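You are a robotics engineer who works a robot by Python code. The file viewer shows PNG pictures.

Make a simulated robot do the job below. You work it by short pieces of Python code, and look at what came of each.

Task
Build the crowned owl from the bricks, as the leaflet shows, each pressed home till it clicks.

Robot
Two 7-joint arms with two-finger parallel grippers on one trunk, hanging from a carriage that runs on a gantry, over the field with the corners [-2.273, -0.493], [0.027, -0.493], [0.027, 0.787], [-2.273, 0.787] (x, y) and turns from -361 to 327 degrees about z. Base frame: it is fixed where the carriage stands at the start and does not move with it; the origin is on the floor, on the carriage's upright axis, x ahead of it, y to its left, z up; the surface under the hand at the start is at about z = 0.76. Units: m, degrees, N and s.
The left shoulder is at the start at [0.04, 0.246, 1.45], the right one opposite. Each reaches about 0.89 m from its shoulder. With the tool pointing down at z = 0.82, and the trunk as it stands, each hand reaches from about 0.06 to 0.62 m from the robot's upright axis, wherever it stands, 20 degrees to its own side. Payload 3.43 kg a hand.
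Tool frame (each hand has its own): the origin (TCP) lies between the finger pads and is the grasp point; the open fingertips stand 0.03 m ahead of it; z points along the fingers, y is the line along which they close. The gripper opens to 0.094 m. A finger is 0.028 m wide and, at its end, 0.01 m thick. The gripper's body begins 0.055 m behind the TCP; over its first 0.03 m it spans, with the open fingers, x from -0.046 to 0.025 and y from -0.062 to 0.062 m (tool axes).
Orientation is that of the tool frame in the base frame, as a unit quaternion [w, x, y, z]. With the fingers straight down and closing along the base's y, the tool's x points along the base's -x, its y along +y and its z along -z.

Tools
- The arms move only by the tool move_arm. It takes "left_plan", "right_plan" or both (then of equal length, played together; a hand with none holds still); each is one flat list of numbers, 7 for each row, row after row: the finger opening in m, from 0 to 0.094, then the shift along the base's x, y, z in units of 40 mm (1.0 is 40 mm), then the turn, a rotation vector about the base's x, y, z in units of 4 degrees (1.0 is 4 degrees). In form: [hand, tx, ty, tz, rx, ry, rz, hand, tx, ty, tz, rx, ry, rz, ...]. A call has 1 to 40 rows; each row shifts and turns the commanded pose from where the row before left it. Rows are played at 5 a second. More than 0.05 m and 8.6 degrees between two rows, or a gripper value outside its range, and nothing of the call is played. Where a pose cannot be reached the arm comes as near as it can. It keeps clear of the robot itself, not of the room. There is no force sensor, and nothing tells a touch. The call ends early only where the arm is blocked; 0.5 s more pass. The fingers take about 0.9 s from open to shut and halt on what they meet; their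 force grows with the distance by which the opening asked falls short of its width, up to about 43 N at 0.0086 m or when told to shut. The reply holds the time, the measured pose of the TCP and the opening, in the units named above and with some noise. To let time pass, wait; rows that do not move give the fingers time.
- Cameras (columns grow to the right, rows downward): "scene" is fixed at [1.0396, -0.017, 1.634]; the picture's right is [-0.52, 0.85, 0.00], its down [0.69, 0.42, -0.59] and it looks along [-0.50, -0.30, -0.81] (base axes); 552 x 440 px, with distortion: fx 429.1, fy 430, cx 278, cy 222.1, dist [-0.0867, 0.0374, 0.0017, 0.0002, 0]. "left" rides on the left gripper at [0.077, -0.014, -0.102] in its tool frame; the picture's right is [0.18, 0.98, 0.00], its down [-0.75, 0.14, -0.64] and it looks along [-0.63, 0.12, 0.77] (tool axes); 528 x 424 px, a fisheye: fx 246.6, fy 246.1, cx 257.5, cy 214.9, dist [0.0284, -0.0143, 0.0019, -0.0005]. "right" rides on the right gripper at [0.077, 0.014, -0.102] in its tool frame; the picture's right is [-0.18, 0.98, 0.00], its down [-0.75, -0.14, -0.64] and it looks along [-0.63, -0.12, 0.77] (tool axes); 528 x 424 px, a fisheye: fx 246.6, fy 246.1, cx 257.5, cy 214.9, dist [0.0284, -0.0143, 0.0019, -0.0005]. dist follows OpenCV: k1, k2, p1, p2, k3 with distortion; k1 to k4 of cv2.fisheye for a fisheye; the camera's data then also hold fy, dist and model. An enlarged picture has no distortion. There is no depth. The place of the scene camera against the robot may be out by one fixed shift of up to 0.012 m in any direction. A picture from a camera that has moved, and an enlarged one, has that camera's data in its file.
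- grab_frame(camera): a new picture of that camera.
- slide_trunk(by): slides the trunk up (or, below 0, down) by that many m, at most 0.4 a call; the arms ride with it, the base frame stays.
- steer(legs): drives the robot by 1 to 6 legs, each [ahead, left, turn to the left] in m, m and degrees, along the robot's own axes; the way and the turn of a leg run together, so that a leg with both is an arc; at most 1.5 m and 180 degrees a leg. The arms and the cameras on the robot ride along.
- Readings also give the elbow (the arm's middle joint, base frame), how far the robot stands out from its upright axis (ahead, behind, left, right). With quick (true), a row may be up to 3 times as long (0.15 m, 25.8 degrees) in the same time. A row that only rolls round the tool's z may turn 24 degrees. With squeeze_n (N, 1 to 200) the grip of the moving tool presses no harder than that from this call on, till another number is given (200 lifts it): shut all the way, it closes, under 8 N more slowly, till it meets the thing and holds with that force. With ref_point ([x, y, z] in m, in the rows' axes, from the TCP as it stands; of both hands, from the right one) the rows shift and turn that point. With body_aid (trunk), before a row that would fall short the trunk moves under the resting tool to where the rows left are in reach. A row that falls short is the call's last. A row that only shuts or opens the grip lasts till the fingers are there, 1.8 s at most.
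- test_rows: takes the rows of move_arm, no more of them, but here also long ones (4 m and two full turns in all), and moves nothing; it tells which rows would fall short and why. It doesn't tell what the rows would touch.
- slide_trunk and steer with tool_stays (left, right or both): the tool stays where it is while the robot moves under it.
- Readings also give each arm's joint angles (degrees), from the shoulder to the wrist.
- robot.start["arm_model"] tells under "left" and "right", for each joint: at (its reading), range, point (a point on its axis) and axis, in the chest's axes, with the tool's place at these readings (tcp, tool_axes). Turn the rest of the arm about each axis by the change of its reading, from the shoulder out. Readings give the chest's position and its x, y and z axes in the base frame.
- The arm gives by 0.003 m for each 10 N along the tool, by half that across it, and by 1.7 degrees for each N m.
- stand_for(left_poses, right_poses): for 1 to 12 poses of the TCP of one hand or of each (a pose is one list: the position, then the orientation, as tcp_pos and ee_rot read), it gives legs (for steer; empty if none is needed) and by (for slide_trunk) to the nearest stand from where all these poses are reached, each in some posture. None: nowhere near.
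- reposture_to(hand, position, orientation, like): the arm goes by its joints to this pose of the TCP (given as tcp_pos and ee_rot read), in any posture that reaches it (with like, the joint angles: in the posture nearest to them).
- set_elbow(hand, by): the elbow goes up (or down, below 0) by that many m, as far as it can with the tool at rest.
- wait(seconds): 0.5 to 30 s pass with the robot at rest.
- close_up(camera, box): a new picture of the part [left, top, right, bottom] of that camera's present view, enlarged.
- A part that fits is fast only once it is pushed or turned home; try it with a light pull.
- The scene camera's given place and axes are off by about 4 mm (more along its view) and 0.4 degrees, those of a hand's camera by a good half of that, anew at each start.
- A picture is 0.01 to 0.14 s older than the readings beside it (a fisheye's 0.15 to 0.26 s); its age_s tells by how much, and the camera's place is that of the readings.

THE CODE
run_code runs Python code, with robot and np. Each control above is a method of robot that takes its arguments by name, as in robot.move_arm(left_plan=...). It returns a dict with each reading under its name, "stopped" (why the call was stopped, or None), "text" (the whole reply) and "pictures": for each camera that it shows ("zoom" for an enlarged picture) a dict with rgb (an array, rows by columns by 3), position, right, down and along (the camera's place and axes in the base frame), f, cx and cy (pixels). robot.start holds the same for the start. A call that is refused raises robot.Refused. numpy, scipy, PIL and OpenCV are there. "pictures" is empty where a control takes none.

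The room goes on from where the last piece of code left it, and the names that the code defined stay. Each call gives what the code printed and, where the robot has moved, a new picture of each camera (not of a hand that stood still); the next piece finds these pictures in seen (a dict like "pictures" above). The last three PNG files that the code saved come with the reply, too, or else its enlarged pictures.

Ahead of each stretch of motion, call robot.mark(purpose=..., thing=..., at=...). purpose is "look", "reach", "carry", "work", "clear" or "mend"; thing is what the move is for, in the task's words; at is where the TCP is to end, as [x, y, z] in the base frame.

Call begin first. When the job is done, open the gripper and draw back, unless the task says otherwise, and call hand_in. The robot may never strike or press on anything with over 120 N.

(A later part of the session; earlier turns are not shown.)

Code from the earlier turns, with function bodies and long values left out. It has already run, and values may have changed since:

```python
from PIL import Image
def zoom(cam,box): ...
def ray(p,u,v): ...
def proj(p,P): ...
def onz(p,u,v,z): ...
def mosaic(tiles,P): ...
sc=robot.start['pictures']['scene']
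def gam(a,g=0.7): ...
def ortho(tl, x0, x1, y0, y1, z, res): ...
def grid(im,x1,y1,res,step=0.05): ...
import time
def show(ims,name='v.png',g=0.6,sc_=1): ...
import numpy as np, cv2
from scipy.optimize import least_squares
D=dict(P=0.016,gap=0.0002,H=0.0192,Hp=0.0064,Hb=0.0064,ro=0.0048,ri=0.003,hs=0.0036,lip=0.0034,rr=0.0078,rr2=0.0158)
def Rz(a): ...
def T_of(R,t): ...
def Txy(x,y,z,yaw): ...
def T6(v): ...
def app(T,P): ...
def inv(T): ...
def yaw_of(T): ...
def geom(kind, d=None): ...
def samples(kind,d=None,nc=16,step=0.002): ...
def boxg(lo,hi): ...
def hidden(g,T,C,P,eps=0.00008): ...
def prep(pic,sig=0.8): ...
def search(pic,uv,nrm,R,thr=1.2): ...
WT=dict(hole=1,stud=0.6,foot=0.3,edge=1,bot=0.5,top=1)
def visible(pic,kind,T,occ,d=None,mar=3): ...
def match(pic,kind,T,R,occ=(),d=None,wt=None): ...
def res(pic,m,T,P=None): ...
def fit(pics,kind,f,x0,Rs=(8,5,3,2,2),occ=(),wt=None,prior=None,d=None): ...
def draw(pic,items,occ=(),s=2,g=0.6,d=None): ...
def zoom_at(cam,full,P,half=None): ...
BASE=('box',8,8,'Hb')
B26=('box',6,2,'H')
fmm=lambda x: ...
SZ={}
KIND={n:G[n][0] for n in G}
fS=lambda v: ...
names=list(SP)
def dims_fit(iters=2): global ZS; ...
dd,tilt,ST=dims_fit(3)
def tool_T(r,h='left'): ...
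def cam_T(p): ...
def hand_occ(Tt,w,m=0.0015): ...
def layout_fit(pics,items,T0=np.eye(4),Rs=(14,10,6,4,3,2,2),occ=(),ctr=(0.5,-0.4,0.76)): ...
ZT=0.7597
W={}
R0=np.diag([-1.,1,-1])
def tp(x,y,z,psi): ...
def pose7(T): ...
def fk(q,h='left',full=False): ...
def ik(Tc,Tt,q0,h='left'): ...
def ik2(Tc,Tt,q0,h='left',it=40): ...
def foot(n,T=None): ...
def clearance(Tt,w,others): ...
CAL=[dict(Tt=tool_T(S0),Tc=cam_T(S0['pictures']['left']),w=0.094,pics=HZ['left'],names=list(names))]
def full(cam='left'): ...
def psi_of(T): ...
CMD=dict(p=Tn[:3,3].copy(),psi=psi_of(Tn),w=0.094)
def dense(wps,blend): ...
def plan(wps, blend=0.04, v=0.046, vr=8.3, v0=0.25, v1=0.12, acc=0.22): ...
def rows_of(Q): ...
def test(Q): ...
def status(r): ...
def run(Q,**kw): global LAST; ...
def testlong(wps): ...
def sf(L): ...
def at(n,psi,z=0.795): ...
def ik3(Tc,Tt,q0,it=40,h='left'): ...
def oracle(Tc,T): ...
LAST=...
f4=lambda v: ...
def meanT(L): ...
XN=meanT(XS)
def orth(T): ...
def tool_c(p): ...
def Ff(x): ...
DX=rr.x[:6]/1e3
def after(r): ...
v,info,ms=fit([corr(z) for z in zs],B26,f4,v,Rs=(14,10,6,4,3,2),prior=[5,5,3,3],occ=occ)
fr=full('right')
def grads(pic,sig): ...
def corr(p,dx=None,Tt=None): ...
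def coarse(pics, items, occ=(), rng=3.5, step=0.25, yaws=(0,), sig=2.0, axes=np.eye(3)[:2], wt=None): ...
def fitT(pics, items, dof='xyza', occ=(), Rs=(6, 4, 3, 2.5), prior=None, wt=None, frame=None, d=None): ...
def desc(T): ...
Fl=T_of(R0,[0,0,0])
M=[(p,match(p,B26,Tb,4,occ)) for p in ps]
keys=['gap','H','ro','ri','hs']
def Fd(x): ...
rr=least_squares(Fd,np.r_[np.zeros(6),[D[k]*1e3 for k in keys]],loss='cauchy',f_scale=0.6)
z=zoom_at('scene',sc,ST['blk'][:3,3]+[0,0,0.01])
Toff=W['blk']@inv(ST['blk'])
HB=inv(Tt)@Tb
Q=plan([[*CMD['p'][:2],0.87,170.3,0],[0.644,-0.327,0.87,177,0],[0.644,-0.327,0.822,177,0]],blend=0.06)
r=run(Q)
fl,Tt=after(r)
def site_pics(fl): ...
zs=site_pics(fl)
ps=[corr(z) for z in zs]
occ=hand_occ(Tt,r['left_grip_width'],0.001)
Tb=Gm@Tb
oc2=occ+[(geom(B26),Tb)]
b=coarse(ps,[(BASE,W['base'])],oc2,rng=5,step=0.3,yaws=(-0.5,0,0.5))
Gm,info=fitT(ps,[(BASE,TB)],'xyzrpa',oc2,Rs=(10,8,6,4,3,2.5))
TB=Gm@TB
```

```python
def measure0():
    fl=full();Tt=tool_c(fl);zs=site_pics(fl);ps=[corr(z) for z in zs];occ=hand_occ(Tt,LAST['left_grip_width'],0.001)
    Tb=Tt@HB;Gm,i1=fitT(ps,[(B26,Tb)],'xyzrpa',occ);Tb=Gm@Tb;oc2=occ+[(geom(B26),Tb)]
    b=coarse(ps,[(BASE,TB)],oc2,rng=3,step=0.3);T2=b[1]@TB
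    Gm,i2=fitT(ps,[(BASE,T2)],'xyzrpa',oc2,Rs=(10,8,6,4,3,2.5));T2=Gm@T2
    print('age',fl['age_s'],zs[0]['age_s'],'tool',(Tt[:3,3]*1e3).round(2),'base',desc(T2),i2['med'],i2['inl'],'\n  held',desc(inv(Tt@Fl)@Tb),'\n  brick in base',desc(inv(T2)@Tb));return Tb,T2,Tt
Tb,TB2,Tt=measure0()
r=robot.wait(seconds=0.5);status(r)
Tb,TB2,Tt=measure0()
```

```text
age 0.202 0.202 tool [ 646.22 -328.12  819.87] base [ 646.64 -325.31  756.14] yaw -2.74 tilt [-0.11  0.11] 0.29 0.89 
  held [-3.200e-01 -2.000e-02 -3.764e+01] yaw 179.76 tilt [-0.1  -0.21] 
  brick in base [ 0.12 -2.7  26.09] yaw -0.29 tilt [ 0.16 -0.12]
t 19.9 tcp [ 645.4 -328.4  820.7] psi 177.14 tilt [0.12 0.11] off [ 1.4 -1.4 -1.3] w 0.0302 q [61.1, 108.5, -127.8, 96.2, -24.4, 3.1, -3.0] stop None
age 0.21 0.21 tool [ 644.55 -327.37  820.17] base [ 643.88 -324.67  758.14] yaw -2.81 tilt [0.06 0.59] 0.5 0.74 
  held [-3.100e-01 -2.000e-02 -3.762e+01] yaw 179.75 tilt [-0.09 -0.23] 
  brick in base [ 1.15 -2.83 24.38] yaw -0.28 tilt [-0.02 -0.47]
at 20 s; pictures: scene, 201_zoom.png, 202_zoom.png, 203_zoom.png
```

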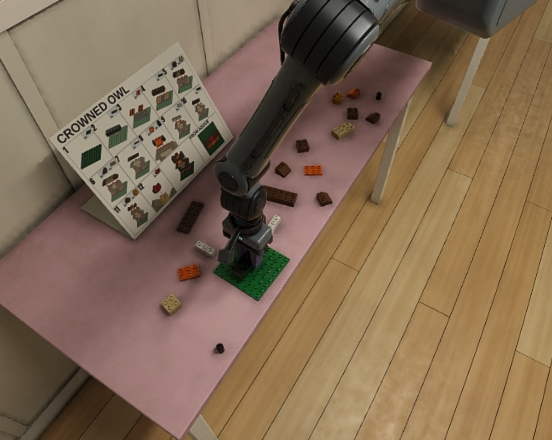

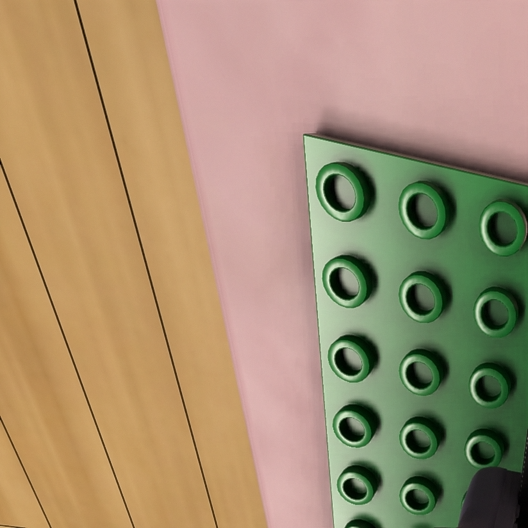

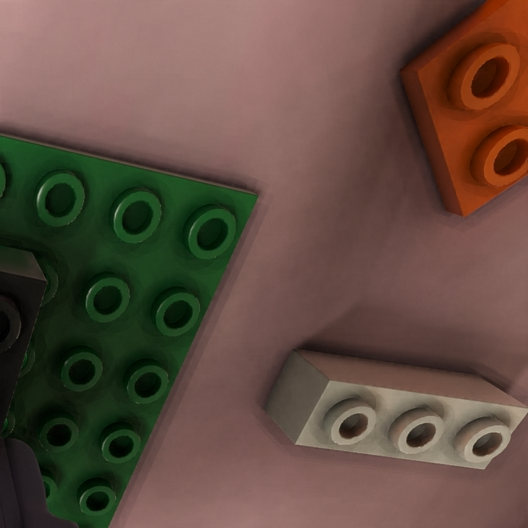

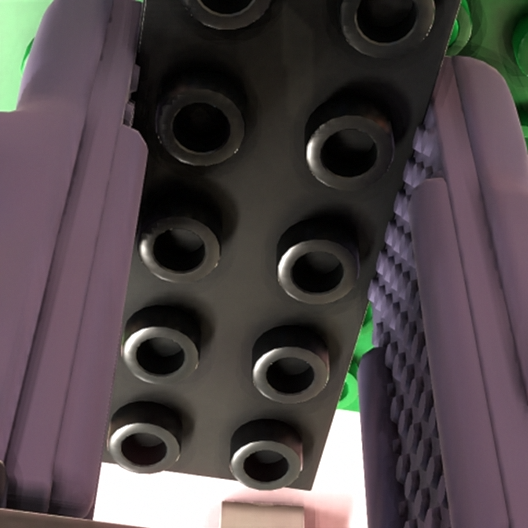

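```python
def measure0():
    fl=full();Tt=tool_c(fl);zs=site_pics(fl);ps=[corr(z) for z in zs];occ=hand_occ(Tt,LAST['left_grip_width'],0.001)
    Tb=Tt@HB;Gm,i1=fitT(ps,[(B26,Tb)],'xyzrpa',occ);Tb=Gm@Tb;oc2=occ+[(geom(B26),Tb)]
    T2=Txy(*TB[:2,3],0.7585,yaw_of(TB))
    b=coarse(ps,[(BASE,T2)],oc2,rng=4,step=0.3);T2=b[1]@T2
    Gm,i2=fitT(ps,[(BASE,T2)],'xyza',oc2,Rs=(10,8,6,4));T2=Gm@T2
    Gm,i2=fitT(ps,[(BASE,T2)],'xyzrpa',oc2,Rs=(6,5,4,3,2.5));T2=Gm@T2
    print('age',fl['age_s'],zs[0]['age_s'],'tool',(Tt[:3,3]*1e3).round(2),'base',desc(T2),i2['med'],i2['inl'],'\n  brick in base',desc(inv(T2)@Tb));return Tb,T2,Tt
Tb,TB2,Tt=measure0()
r=robot.wait(seconds=0.5);status(r);print(r['chest position'])
Tb,TB2,Tt=measure0()
Image.fromarray(np.zeros((8,8,3),np.uint8)).save('n.png');time.sleep(1)
```

```text
age 0.21 0.21 tool [ 644.55 -327.37  820.17] base [ 643.99 -324.44  758.91] yaw -2.83 tilt [0.01 0.13] 0.31 0.89 
  brick in base [ 1.06 -2.87 23.63] yaw -0.27 tilt [0. 0.]
t 20.4 tcp [ 645.4 -328.2  820.8] psi 177.14 tilt [0.12 0.23] off [ 1.4 -1.2 -1.2] w 0.0302 q [61.1, 108.5, -127.8, 96.2, -24.4, 3.1, -3.0] stop None
[0.0257, -0.1192, 1.3203]
age 0.218 0.218 tool [ 644.55 -327.24  820.17] base [ 644.02 -324.61  758.86] yaw -2.82 tilt [0.03 0.13] 0.3 0.89 
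  brick in base [ 1.02 -2.56 23.69] yaw -0.27 tilt [-0.01 -0.01]
at 20 s; pictures: scene, n.png
```

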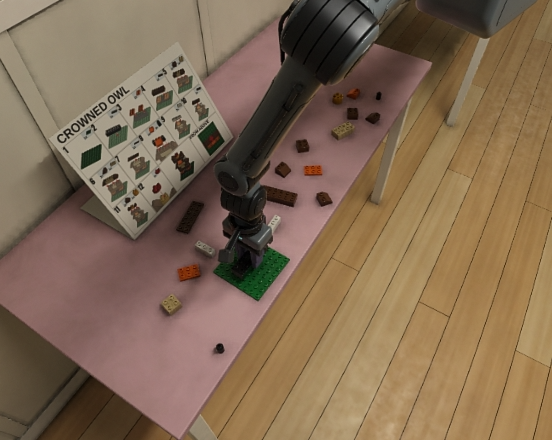

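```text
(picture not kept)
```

```python
def L(x,y,z,a=0): return Txy(x/1e3,y/1e3,z/1e3,a)
BUILT=[('base',BASE,np.eye(4))];TB=TB2.copy()
REST=3
def rest(Q,n=None): return np.vstack([Q]+[Q[-1:]]*(REST if n is None else n))
def items_of(TBx,built=None): return [(k,TBx@T) for n,k,T in (BUILT if built is None else built)]
def robust(ps,items,occ,dof='xyzrpa',rng=3,yaws=(0,),zs_=(0,),frame=None,prior=None,wt=None):
    best=None
    for dz in zs_:
        Tz=T_of(np.eye(3),[0,0,dz/1e3])
        oc=list(occ)+([(geom(k),Tz@T) for k,T in items] if len(items)>1 else [])
        b=coarse(ps,[(k,Tz@T) for k,T in items],oc,rng=rng,step=0.3,yaws=yaws,wt=wt)
        if best is None or b[0]>best[0]: best=(b[0],b[1]@Tz)
    G=best[1];mv=lambda G:[(k,G@T) for k,T in items];fr=lambda G:None if frame is None else G@frame
    d1=''.join(c for c in dof if c in'xyza')
    G1,i1=fitT(ps,mv(G),d1,occ,Rs=(8,6,4),frame=fr(G),wt=wt);G=G1@G
    G2,i2=fitT(ps,mv(G),dof,occ,Rs=(5,4,3,2.5),frame=fr(G),prior=prior,wt=wt);i2['score']=round(float(best[0]),2)
    return G2@G,i2
def ang(a,per=360): return (a+per/2)%per-per/2
MEAS=[]
def measure(kind,target,held=True,boxes=None,sym=180,save=None,hdof='xyzrpa',hprior=None,zs_=(-1.2,0,1.2)):
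    global HB,TB,PICS
    fl=full();Tt=tool_c(fl)
    zs=[zoom('left',b) for b in(boxes or([200,40,330,170],[100,40,230,170],[290,60,420,190],[205,130,315,240]))];ps=[corr(z) for z in zs]
    occ=hand_occ(Tt,LAST['left_grip_width'],0.001);Tb=Tt@HB
    G,i1=robust(ps,[(kind,Tb)],occ,hdof,rng=1.5,prior=hprior,zs_=(0,1.2) if held else (0,));Tb=G@Tb;HB=inv(Tt)@Tb
    oc2=occ+[(geom(kind),Tb)]
    G,i2=robust(ps,items_of(TB),oc2,zs_=zs_);TB=G@TB
    E=inv(TB@target)@Tb;rel=inv(TB)@Tb
    e=np.r_[(rel[:3,3]-target[:3,3])*1e3,ang(yaw_of(E),sym)]
    print('held',desc(inv(Tt@Fl)@Tb),{k:i1[k] for k in('n','med','inl','score')});print('base',desc(TB),{k:i2[k] for k in('n','med','inl','score')})
    print('ERR xyz',e[:3].round(2),'yaw %.2f'%e[3],'tilt',np.degrees(rel[:2,2]).round(2),' tool',(Tt[:3,3]*1e3).round(2),'cmd',(CMD['p']*1e3).round(2))
    MEAS.append(dict(cmd=dict(CMD),Tt=Tt,TB=TB.copy(),HB=HB.copy(),e=e));PICS=(ps,occ,Tb,kind)
    if save: picture(save)
    return e
def picture(name='a.png',which=(0,3),s=1.5):
    ps,occ,Tb,kind=PICS;its=items_of(TB)+[(kind,Tb)];ims=[]
    for j in which:
        p=ps[j];oc=occ+[(geom(k),T) for k,T in its]
        ims.append(draw(p,[(k,T,(255,255,0) if i==len(its)-1 else (0,255,255)) for i,(k,T) in enumerate(its)],s=s,g=0.55,occ=oc))
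    show(ims,name,g=1)
def aim(e,dz,w=0.0):
    # commanded pose that takes away the error e and leaves the part dz mm above its seat
    Rb=Rz(yaw_of(TB));d=-Rb@np.r_[e[:2],e[2]-dz]/1e3;da=-e[3]
    Tt=tp(*CMD['p'],CMD['psi']);arm=(Tt@HB)[:3,3]-Tt[:3,3];d=d-(Rz(da)@arm-arm)
    return np.r_[CMD['p']+d,CMD['psi']+da,w]
HB=inv(Tt)@Tb
TG=L(0,0,6.4)
e=np.array([1.04,-2.7,23.66-6.4,-0.27])
robot.mark(purpose='carry',thing='black 2x6 brick',at=[0.643,-0.324,0.805])
r=run(rest(plan([aim(e,6.5)],v=0.008)));after(r)
e=measure(B26,TG,save='a.png')
```

```text
t 21.8 tcp [ 642.8 -324.   809.9] psi 177.14 tilt [0.12 0.23] off [-0.3  0.3 -1.3] w 0.0302 q [58.1, 106.1, -128.7, 95.4, -20.4, 3.2, -1.1] stop None
["left joints allow a turn about the tool's z of: [180.0, -210.0]"]
   cam-tool [ 643.8 -325.1  808.9] psi 177.12 tilt [0.1  0.02] off [ 0.68 -0.83 -2.38] dpsi -0.15
held [-3.300e-01 -2.000e-02 -3.757e+01] yaw 179.76 tilt [-0.1  -0.21] {'n': 722, 'med': 0.32, 'inl': 0.86, 'score': 0.88}
base [ 645.48 -325.21  757.35] yaw -2.87 tilt [-0.    0.16] {'n': 2111, 'med': 0.31, 'inl': 0.9, 'score': 0.89}
ERR xyz [-1.32  0.05  7.54] yaw -0.25 tilt [0.01 0.03]  tool [ 643.77 -325.08  808.86] cmd [ 643.09 -324.25  811.24]
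at 22 s; pictures: scene, left, a.png
```

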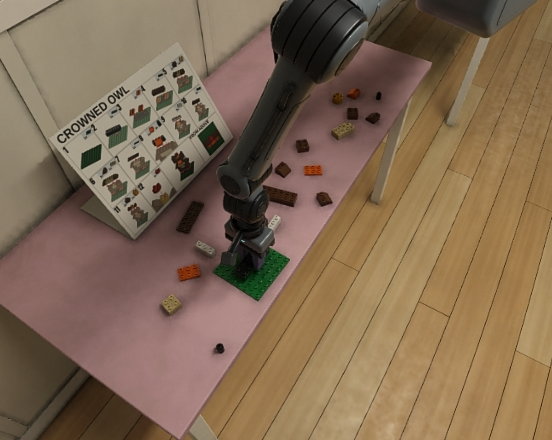

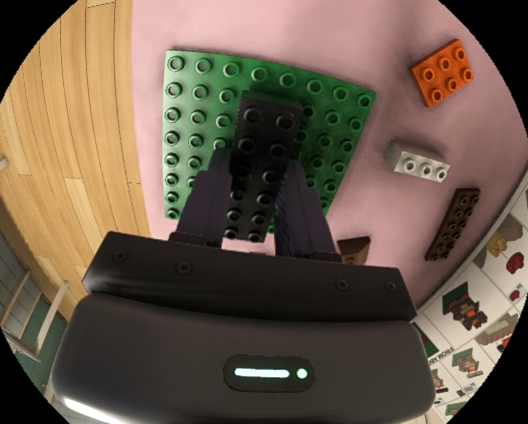

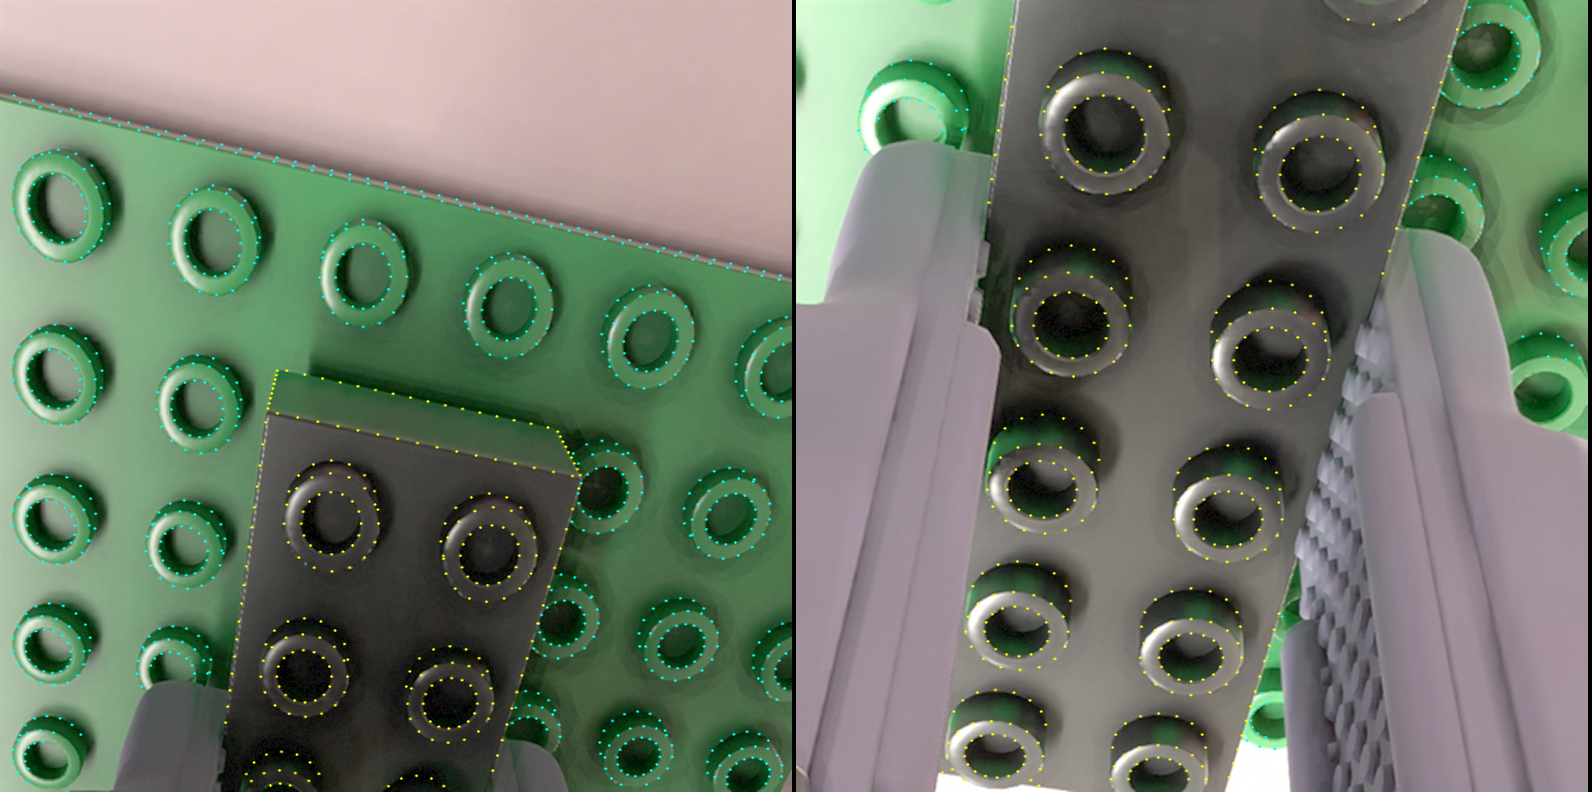

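```python
r=run(rest(plan([aim(e,5.0)],v=0.004)));after(r)
e=measure(B26,TG,save='a.png')
```

```text
t 23.1 tcp [ 645. -324.  808.] psi 177.59 tilt [0.12 0.11] off [ 0.6  0.4 -0.7] w 0.0302 q [58.2, 105.6, -129.1, 94.9, -20.1, 3.4, -0.5] stop None
["left joints allow a turn about the tool's z of: [180.0, -210.0]"]
   cam-tool [ 644.5 -324.8  807.8] psi 177.68 tilt [0.08 0.16] off [ 0.12 -0.41 -0.93] dpsi 0.16
held [-3.10e-01 -1.00e-02 -3.76e+01] yaw 179.76 tilt [-0.12 -0.25] {'n': 725, 'med': 0.32, 'inl': 0.87, 'score': 0.89}
base [ 644.98 -324.75  758.28] yaw -2.78 tilt [0.02 0.05] {'n': 2035, 'med': 0.31, 'inl': 0.88, 'score': 0.89}
ERR xyz [-0.1   0.05  5.49] yaw 0.23 tilt [0.03 0.04]  tool [ 644.53 -324.78  807.77] cmd [ 644.41 -324.37  808.7 ]
at 23 s; pictures: scene, a.png
```

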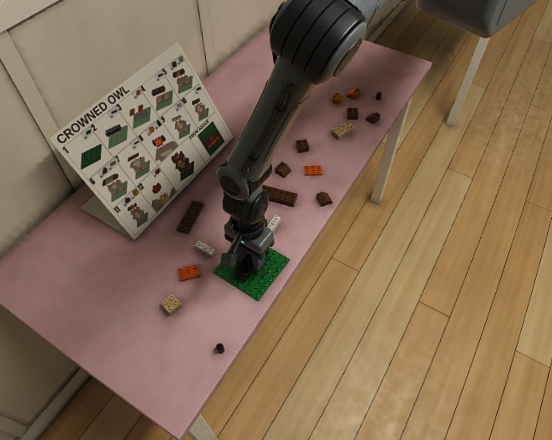

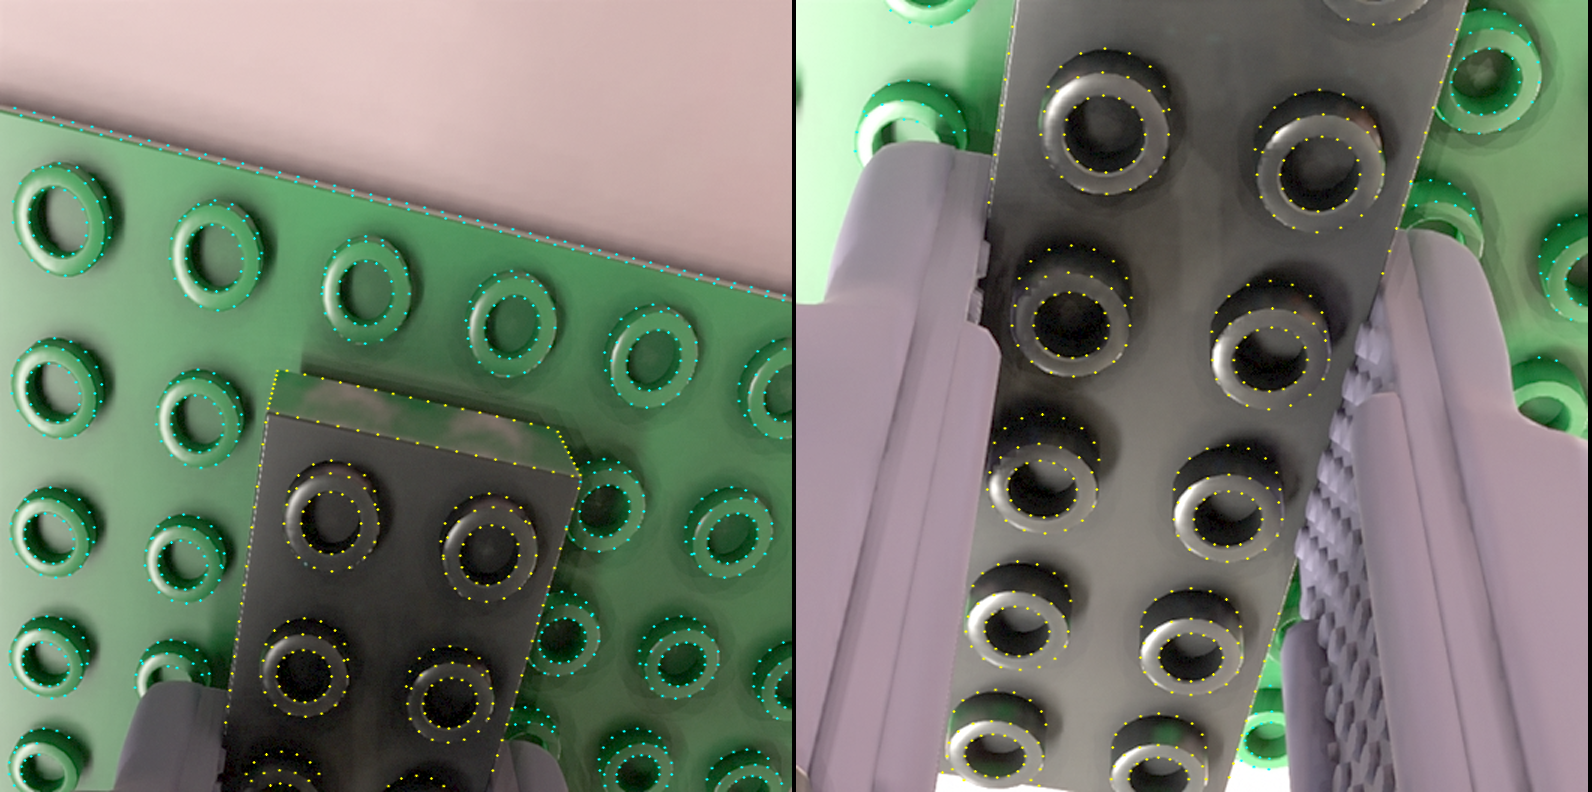

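```python
robot.mark(purpose='work',thing='black 2x6 brick',at=[0.6445,-0.3244,0.803])
e2=e.copy();e2[3]*=0.5
ZSEAT=aim(e,0)[2]
r=run(rest(plan([aim(e2,-3.0)],v=0.003)));after(r)
e=measure(B26,TG,save='a.png')
```

```text
t 25.0 tcp [ 644.  -324.8  807.1] psi 177.71 tilt [0.   0.11] off [-0.5 -0.4  6.9] w 0.0302 q [52.6, 104.0, -126.3, 94.8, -17.2, 3.9, 1.5] stop None
["left joints allow a turn about the tool's z of: [180.0, -210.0]"]
   cam-tool [ 644.1 -324.7  806.3] psi 177.62 tilt [0.02 0.26] off [-0.38 -0.28  6.11] dpsi 0.21
held [ -0.3   0.  -37.6] yaw 179.78 tilt [-0.13 -0.28] {'n': 722, 'med': 0.33, 'inl': 0.86, 'score': 0.88}
base [ 644.39 -324.49  759.24] yaw -2.57 tilt [0.02 0.01] {'n': 1980, 'med': 0.32, 'inl': 0.88, 'score': 0.88}
ERR xyz [ 0.05 -0.06  3.08] yaw -0.04 tilt [ 0.09 -0.  ]  tool [ 644.13 -324.71  806.32] cmd [ 644.5  -324.43  800.21]
at 25 s; pictures: scene, a.png
```

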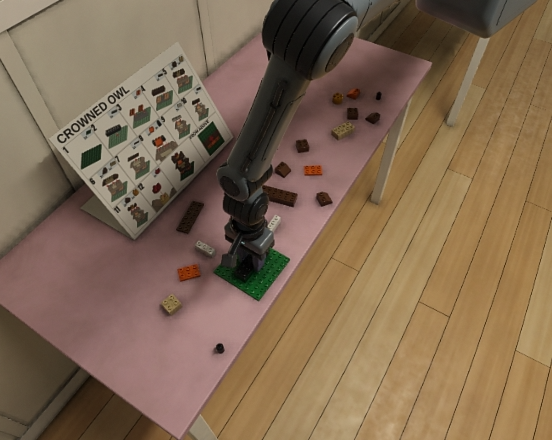

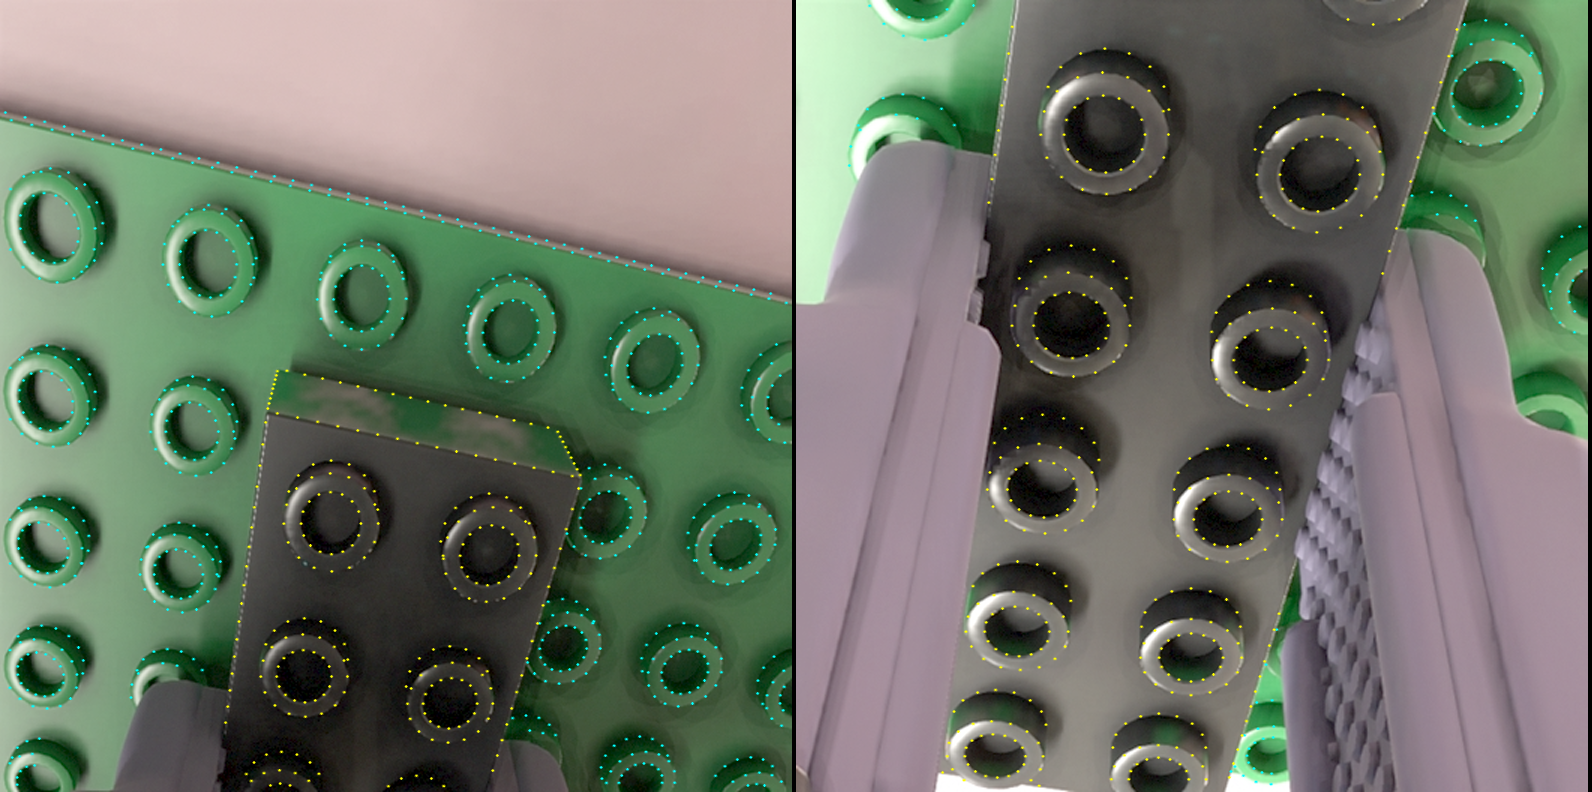

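```python
def down(dz,v=0.003,w=None,n=None):
    return run(rest(plan([np.r_[CMD['p']+[0,0,-dz/1e3],CMD['psi'],CMD['w'] if w is None else w]],v=v),n))
r=down(4);after(r)
e=measure(B26,TG,save='a.png',zs_=(-1.5,0,1.5))
```

```text
t 26.5 tcp [ 644.  -324.1  802.9] psi 177.59 tilt [-0.34  0.35] off [-0.5  0.3  6.7] w 0.0302 q [52.6, 103.4, -126.7, 94.1, -16.8, 4.7, 1.7] stop None
["left joints allow a turn about the tool's z of: [180.0, -210.0]"]
   cam-tool [ 645.  -324.5  804.1] psi 177.72 tilt [-0.43  0.33] off [ 0.54 -0.11  7.92] dpsi 0.32
held [-3.200e-01 -1.000e-02 -3.758e+01] yaw 179.79 tilt [-0.11 -0.25] {'n': 723, 'med': 0.36, 'inl': 0.83, 'score': 0.87}
base [ 645.   -324.28  759.58] yaw -2.45 tilt [0.06 0.07] {'n': 1941, 'med': 0.35, 'inl': 0.88, 'score': 0.91}
ERR xyz [ 0.07 -0.05  0.57] yaw -0.04 tilt [ 0.49 -0.13]  tool [ 645.04 -324.54  804.12] cmd [ 644.5  -324.43  796.21]
at 27 s; pictures: scene, a.png
```

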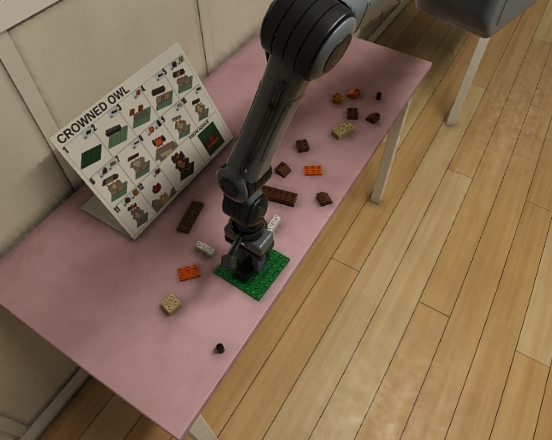

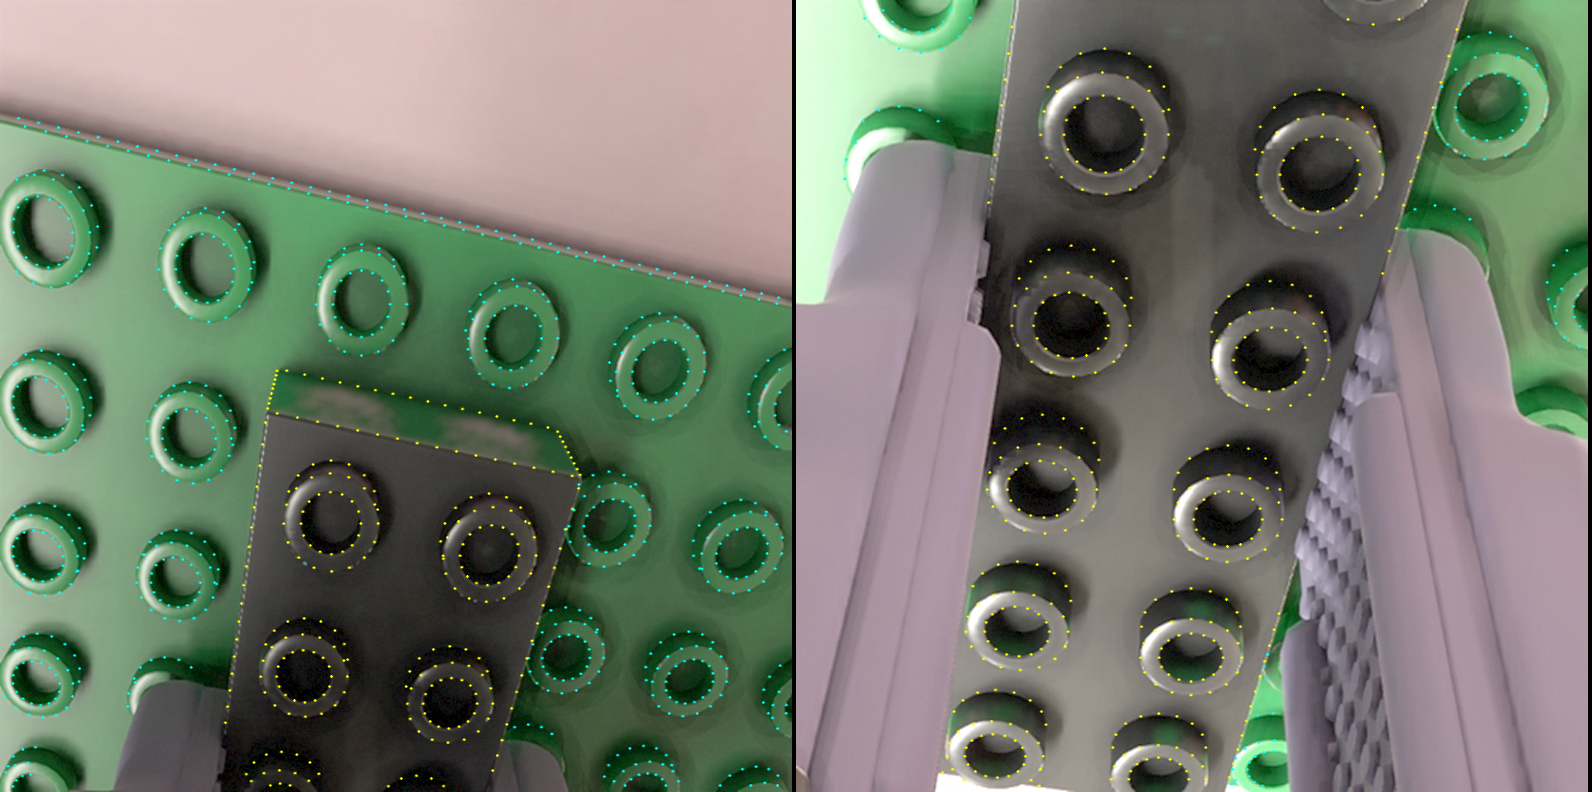

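```python
r=down(4);after(r)
e=measure(B26,TG,zs_=(-0.5,0.5))
Image.fromarray(np.zeros((8,8,3),np.uint8)).save('n.png');time.sleep(1)
```

```text
t 28.0 tcp [ 645.3 -325.1  803.2] psi 177.59 tilt [-0.11  0.12] off [ 0.8 -0.7 11. ] w 0.0302 q [48.7, 102.9, -124.3, 94.5, -15.1, 4.2, 2.7] stop None
["left joints allow a turn about the tool's z of: [180.0, -210.0]"]
   cam-tool [ 644.2 -324.1  804.2] psi 177.60 tilt [-0.    0.12] off [-0.33  0.28 11.97] dpsi 0.19
held [-3.300e-01 -2.000e-02 -3.753e+01] yaw 179.81 tilt [-0.05 -0.26] {'n': 720, 'med': 0.34, 'inl': 0.84, 'score': 0.87}
base [ 644.4  -324.02  760.18] yaw -2.56 tilt [0.01 0.05] {'n': 1939, 'med': 0.34, 'inl': 0.87, 'score': 0.9}
ERR xyz [ 0.1  -0.04  0.08] yaw -0.03 tilt [0.05 0.09]  tool [ 644.17 -324.14  804.18] cmd [ 644.5  -324.43  792.21]
at 28 s; pictures: scene, n.png
```

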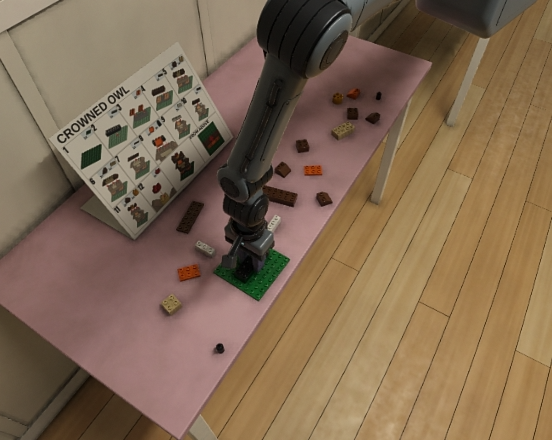

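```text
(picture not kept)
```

```python
def scene_base():
    z=zoom_at('scene',sc,[0.643,-0.329,0.775]);Tt=inv(W['base']@inv(ST['base']))@tool_c(full())
    oc=hand_occ(Tt,LAST['left_grip_width'],0.004)+[(boxg((-0.06,-0.08,-0.4),(0.13,0.08,-0.05)),Tt)]
    its=items_of(ST['base']);G,i=fitT([z],its,'xya',oc+[(boxg((-0.05,-0.018,0),(0.05,0.018,0.03)),ST['base'])],Rs=(5,3,2,2));return i,z
i,z=scene_base();print('scene',i)
r=run(rest(plan([np.r_[CMD['p'][:2],ZSEAT+0.0015,CMD['psi'],0]],v=0.006)));after(r)
e=measure(B26,TG,zs_=(-0.5,0.5))
i,z=scene_base();print('scene',i)
show([z],'a.png',sc_=2);time.sleep(1)
```

```text
scene {'x': [0.08, 0.76, 6.48], 'n': 352, 'med': 0.19, 'inl': 0.97, 'sd': [0.07, 0.03, 0.9]}
t 29.7 tcp [ 645.1 -323.8  807. ] psi 177.59 tilt [0.   0.23] off [0.6 0.6 2.3] w 0.0302 q [48.4, 103.5, -123.5, 95.0, -15.8, 4.1, 2.4] stop None
["left joints allow a turn about the tool's z of: [180.0, -210.0]"]
   cam-tool [ 644.9 -323.9  806.4] psi 177.61 tilt [0.09 0.2 ] off [0.35 0.51 1.73] dpsi 0.20
held [-3.500e-01 -1.000e-02 -3.749e+01] yaw 179.83 tilt [-0.03 -0.26] {'n': 724, 'med': 0.33, 'inl': 0.83, 'score': 0.87}
base [ 645.2  -323.72  762.47] yaw -2.56 tilt [-0.1  -0.09] {'n': 1936, 'med': 0.32, 'inl': 0.88, 'score': 0.85}
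ERR xyz [ 0.08 -0.06  0.07] yaw -0.01 tilt [0.03 0.16]  tool [ 644.85 -323.92  806.44] cmd [ 644.5  -324.43  804.71]
scene {'x': [-0.24, -0.05, 5.32], 'n': 339, 'med': 0.81, 'inl': 0.56, 'sd': [0.09, 0.04, 1.14]}
at 30 s; pictures: scene, left, a.png
```

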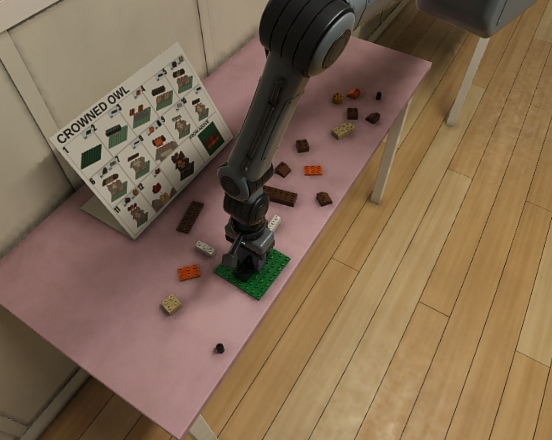

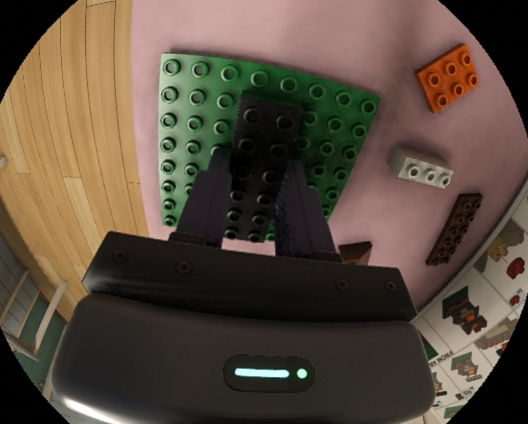

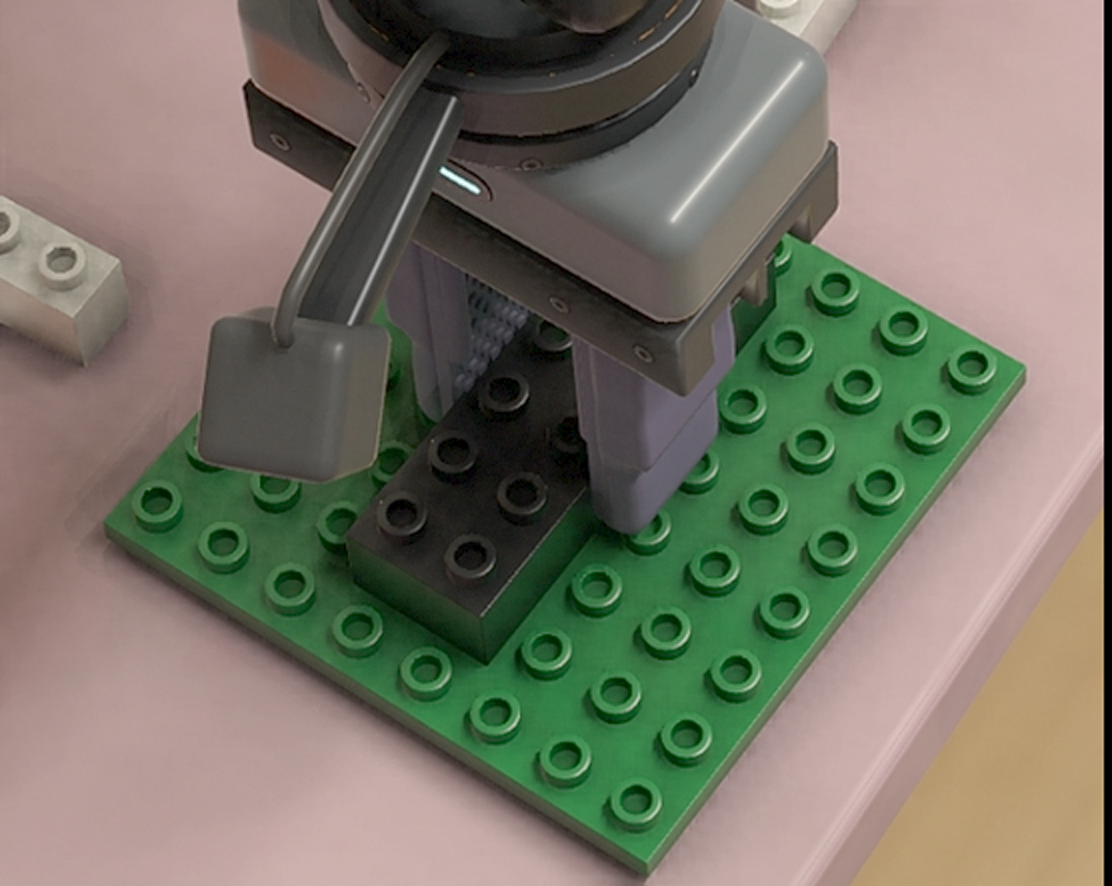

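```python
BUILT.append(('blk',B26,L(0,0,6.4)))
Cw=T_of(np.eye(3),[0.6443,-0.3250,0])@Txy(0,0,0,0.3)@T_of(np.eye(3),[-0.6443,0.3267,0])
for n in W: W[n]=Cw@W[n]
LOOSE=[n for n in names if n not in('base','blk')]
TB=Txy(0.6448,-0.3239,ZT,-2.56)
robot.mark(purpose='clear',thing='black 2x6 brick',at=[0.6445,-0.3244,0.86])
p=CMD['p'].copy();a=CMD['psi']
r=run([[p[0],p[1],ZSEAT-0.0008,a,0],[p[0],p[1],ZSEAT-0.0008,a,0],[p[0],p[1],ZSEAT-0.0008,a,0.046]])
x,y=W['or1'][:2,3];ps_=yaw_of(W['or1'])+180
robot.mark(purpose='reach',thing='orange 2x3 plate',at=[x,y,ZT+0.031])
Q=plan([[p[0],p[1],0.86,a,0.046],[x,y,0.86,ps_,0.064],[x,y,ZT+0.046,ps_,0.064]],blend=0.035)
print(Q.round(3));test(Q)
```

```text
t 31.0 tcp [ 647.  -324.5  802.5] psi 177.59 tilt [0.   0.11] off [ 2.5 -0.1  0.1] w 0.0463 q [48.4, 102.8, -124.1, 94.3, -14.9, 4.3, 2.7] stop None
["left joints allow a turn about the tool's z of: [180.0, -210.0]"]
[[ 6.45000e-01 -3.24000e-01  8.17000e-01  1.77404e+02  4.60000e-02]
 [ 6.47000e-01 -3.28000e-01  8.46000e-01  1.79044e+02  4.70000e-02]
 [ 6.61000e-01 -3.45000e-01  8.59000e-01  1.86637e+02  4.90000e-02]
 [ 6.75000e-01 -3.62000e-01  8.60000e-01  1.94662e+02  5.20000e-02]
 [ 6.89000e-01 -3.80000e-01  8.60000e-01  2.02686e+02  5.50000e-02]
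 [ 7.03000e-01 -3.98000e-01  8.60000e-01  2.10711e+02  5.80000e-02]
 [ 7.17000e-01 -4.15000e-01  8.60000e-01  2.18657e+02  6.00000e-02]
 [ 7.28000e-01 -4.30000e-01  8.53000e-01  2.25312e+02  6.30000e-02]
 [ 7.35000e-01 -4.38000e-01  8.32000e-01  2.29148e+02  6.40000e-02]
 [ 7.35000e-01 -4.39000e-01  8.14000e-01  2.29311e+02  6.40000e-02]
 [ 7.35000e-01 -4.39000e-01  8.06000e-01  2.29311e+02  6.40000e-02]]
11 rows: every row is in reach
at 31 s; pictures: scene, left
```

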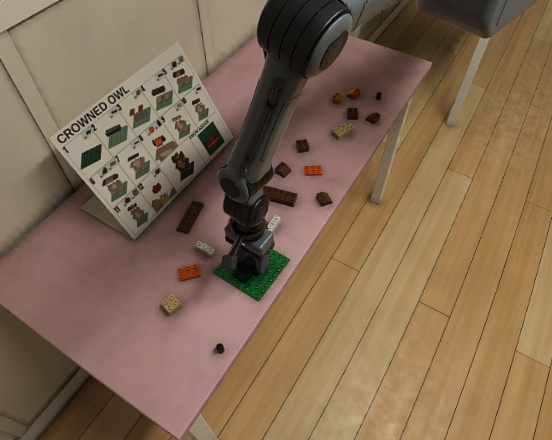

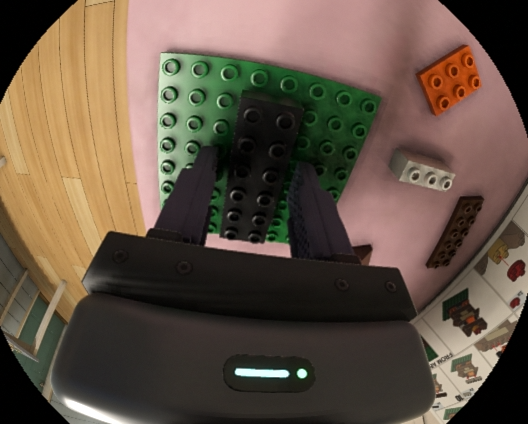

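```python
def sd_part(kind,T,P):
    g=geom(kind);p=app(inv(T),P);out=np.full(len(p),9.)
    if g['planes'] is not None:
        q=np.stack([abs(p[:,0])-g['a'],abs(p[:,1])-g['b'],np.maximum(p[:,2]-g['H'],-p[:,2])],1)
        d=np.linalg.norm(np.maximum(q,0),axis=1)+np.minimum(q.max(1),0)
        out=np.maximum(d,(p@g['planes'][:,:3].T-g['planes'][:,3]).max(1))
    for (x,y,r_,z0,z1) in g['cyl']:
        q=np.stack([np.hypot(p[:,0]-x,p[:,1]-y)-r_,np.maximum(p[:,2]-z1,z0-p[:,2])],1)
        out=np.minimum(out,np.linalg.norm(np.maximum(q,0),axis=1)+np.minimum(q.max(1),0))
    return out
def finger_pts(w):
    xs=np.linspace(-0.014,0.014,15);o=[]
    for s in(1,-1):
        for z,th in((0.03,0.010),(0.025,0.010),(0.018,0.010),(0.011,0.010),(0.005,0.016),(-0.01,0.017)):
            for y in(0,th/2,th): o.append(np.stack([xs,np.full(15,s*(w/2+y)),np.full(15,z)],1))
    return np.concatenate(o)
def clear(Q,held=None,skip=(),wheld=None,start=0):
    P=np.vstack([np.r_[CMD['p'],CMD['psi'],CMD['w']],Q]);t=np.arange(start,len(P)-0.99,0.2)
    P=np.stack([np.interp(t,np.arange(len(P)),P[:,k]) for k in range(5)],1)
    obs=[(n,k,TB@T) for n,k,T in BUILT]+[(n,KIND[n],W[n]) for n in LOOSE];best={}
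    if held is not None: hp=samples(held,step=0.003);hp=app(HB,hp[0][hp[2]=='bot'])
    for ti,q in zip(t,P):
        Tt=tp(*q[:4]);pts=finger_pts(q[4] if held is None else (wheld or LAST['left_grip_width']))
        for tag,pp in(('f',pts),)+((('h',hp),) if held is not None else ()):
            pw=app(Tt,pp)
            for n,k,T in obs:
                if n in skip or np.linalg.norm(T[:2,3]-q[:2])>0.16: continue
                d=sd_part(k,T,pw).min()*1e3
                if d<best.get((tag,n),(99,))[0]: best[(tag,n)]=(round(float(d),1),round(float(ti),1))
    print('clear',sorted([(v[0],k[0],k[1],v[1]) for k,v in best.items()])[:5])
def look_part(n,dof='xyzrpa',save=None,rng=4,zs_=(-1.5,0,1.5),T0=None,prior=None):
    global PART
    fl=full();Tt=tool_c(fl);T=W[n] if T0 is None else T0;k=KIND[n];g=geom(k)
    c=app(T,[[sx*g['a'],sy*g['b'],z] for sx in(-1,1) for sy in(-1,1) for z in(0,g['H']+0.004)]);uv=proj(corr(fl),c);lo=uv.min(0)-10;hi=uv.max(0)+10
    s=max(88,(hi-lo).max());m=(lo+hi)/2;x0=int(np.clip(m[0]-s/2,0,528-s));y0=int(np.clip(m[1]-s/2,0,424-s))
    p=corr(zoom('left',[x0,y0,x0+int(s),y0+int(s)]));occ=hand_occ(Tt,LAST['left_grip_width'],0.001)
    G,i=robust([p],[(k,T)],occ,dof,rng=rng,zs_=zs_,yaws=(-1,0,1),prior=prior);T=G@T
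    print(n,desc(T),{k_:i[k_] for k_ in('n','med','inl','score','sd')},'\n   vs map',((T[:3,3]-W[n][:3,3])*1e3).round(1),' in tool',desc(inv(Tt@Fl)@T))
    if save: show([draw(p,[(k,T)],s=1.5,g=0.55,occ=occ)],save,g=1)
    PART=(p,occ);return T,Tt
def fin():
    time.sleep(1.2)
clear(Q)
r=run(rest(Q));after(r)
Tp,Tt=look_part('or1',save='a.png');fin()
```

```text
clear [(2.3, 'f', 'base', 0.0), (6.8, 'f', 'blk', 0.8), (12.7, 'f', 'or1', 11.0), (19.0, 'f', 'w1', 11.0), (36.5, 'f', 't22', 11.0)]
t 33.9 tcp [ 734.  -437.9  804.3] psi -130.97 tilt [-0.26  0.01] off [-1.1  0.7 -1.4] w 0.064 q [50.3, 89.3, -117.5, 64.2, -25.0, 23.4, 52.7] stop None
["left joints allow a turn about the tool's z of: [220.0, -120.0]"]
   cam-tool [ 733.8 -438.9  803.9] psi -130.85 tilt [-0.09  0.08] off [-1.3  -0.29 -1.83] dpsi -0.16
or1 [ 735.56 -439.01  758.97] yaw 49.21 tilt [-0.18  0.17] {'n': 353, 'med': 0.38, 'inl': 0.93, 'score': 0.95, 'sd': [0.07, 0.03, 0.11, 2.82, 2.39, 1.42]} 
   vs map [ 0.4 -0.4 -0.7]  in tool [ -1.06   1.47 -44.9 ] yaw -179.94 tilt [-0.01 -0.37]
at 34 s; pictures: scene, left, a.png
```

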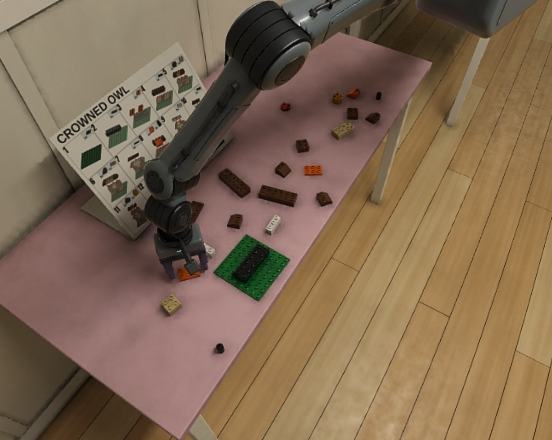

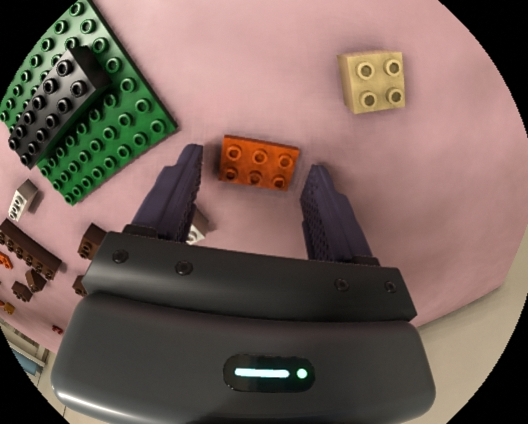

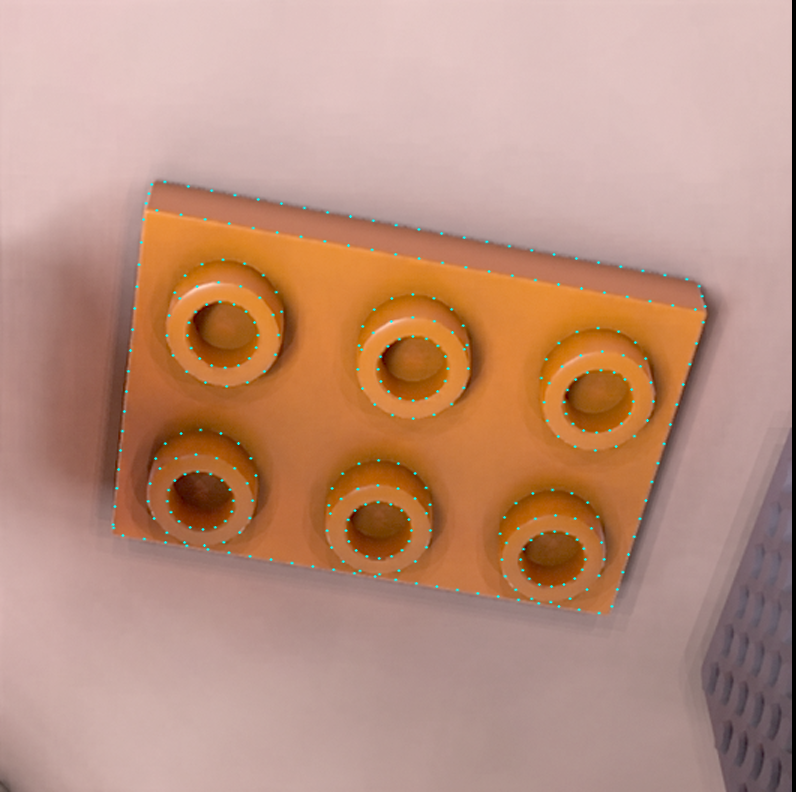

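```python
def grasp_from(Tp,Tt,off=(0,0),tip=7.0,sym=180,w=None,v=0.008,yawfix=True):
    # off: where the part's centre is to be in the hand (mm, along psi and across it)
    rel=inv(Tt@Fl)@Tp;da=ang(yaw_of(rel),sym) if yawfix else 0
    d=Rz(CMD['psi'])@(rel[:3,3]-Rz(da)@np.r_[off[0],off[1],-30-tip]/1e3)
    Q=plan([np.r_[CMD['p']+d,CMD['psi']+da,CMD['w'] if w is None else w]],v=v);return Q,T_of(np.eye(3),-d)
def grip(Q,**kw):
    return run(np.vstack([Q,Q[-1:],np.r_[Q[-1,:4],0.0]]),**kw)
def in_hand(n,off=(0,0),tip=7.0,rel_yaw=None,save='a.png',dof='xyzrpa',prior=None):
    global HB
    Tt=tool_c(full());ry=rel_yaw if rel_yaw is not None else round(ang(yaw_of(W[n])-CMD['psi'])/90)*90
    T0=Tt@Fl@L(off[0],off[1],-30-tip,ry)
    T,Tt=look_part(n,dof=dof,save=save,rng=3,T0=T0,prior=prior);HB=inv(Tt)@T
    if n in LOOSE: LOOSE.remove(n)
Q,_=grasp_from(Tp,Tt,tip=1.0)
r=grip(Q);after(r)
in_hand('or1',tip=1.0);fin()
```

```text
t 36.4 tcp [ 738.9 -439.   791.2] psi -130.56 tilt [-0.05  0.1 ] off [ 2.  -0.2 -0.6] w 0.0469 q [48.0, 86.8, -118.7, 61.3, -21.4, 24.9, 55.4] stop None
["left joints allow a turn about the tool's z of: [230.0, -110.0]"]
   cam-tool [ 737.5 -439.6  791.5] psi -130.57 tilt [-0.03  0.16] off [ 0.53 -0.77 -0.27] dpsi 0.05
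or1 [ 736.8  -440.06  758.96] yaw 49.34 tilt [0.18 0.1 ] {'n': 315, 'med': 0.29, 'inl': 0.87, 'score': 0.9, 'sd': [0.09, 0.04, 0.13, 3.6, 2.42, 1.99]} 
   vs map [ 1.7 -1.4 -0.7]  in tool [  0.87  -0.1  -32.57] yaw 179.91 tilt [-0.29 -0.06]
at 36 s; pictures: scene, left, a.png
```

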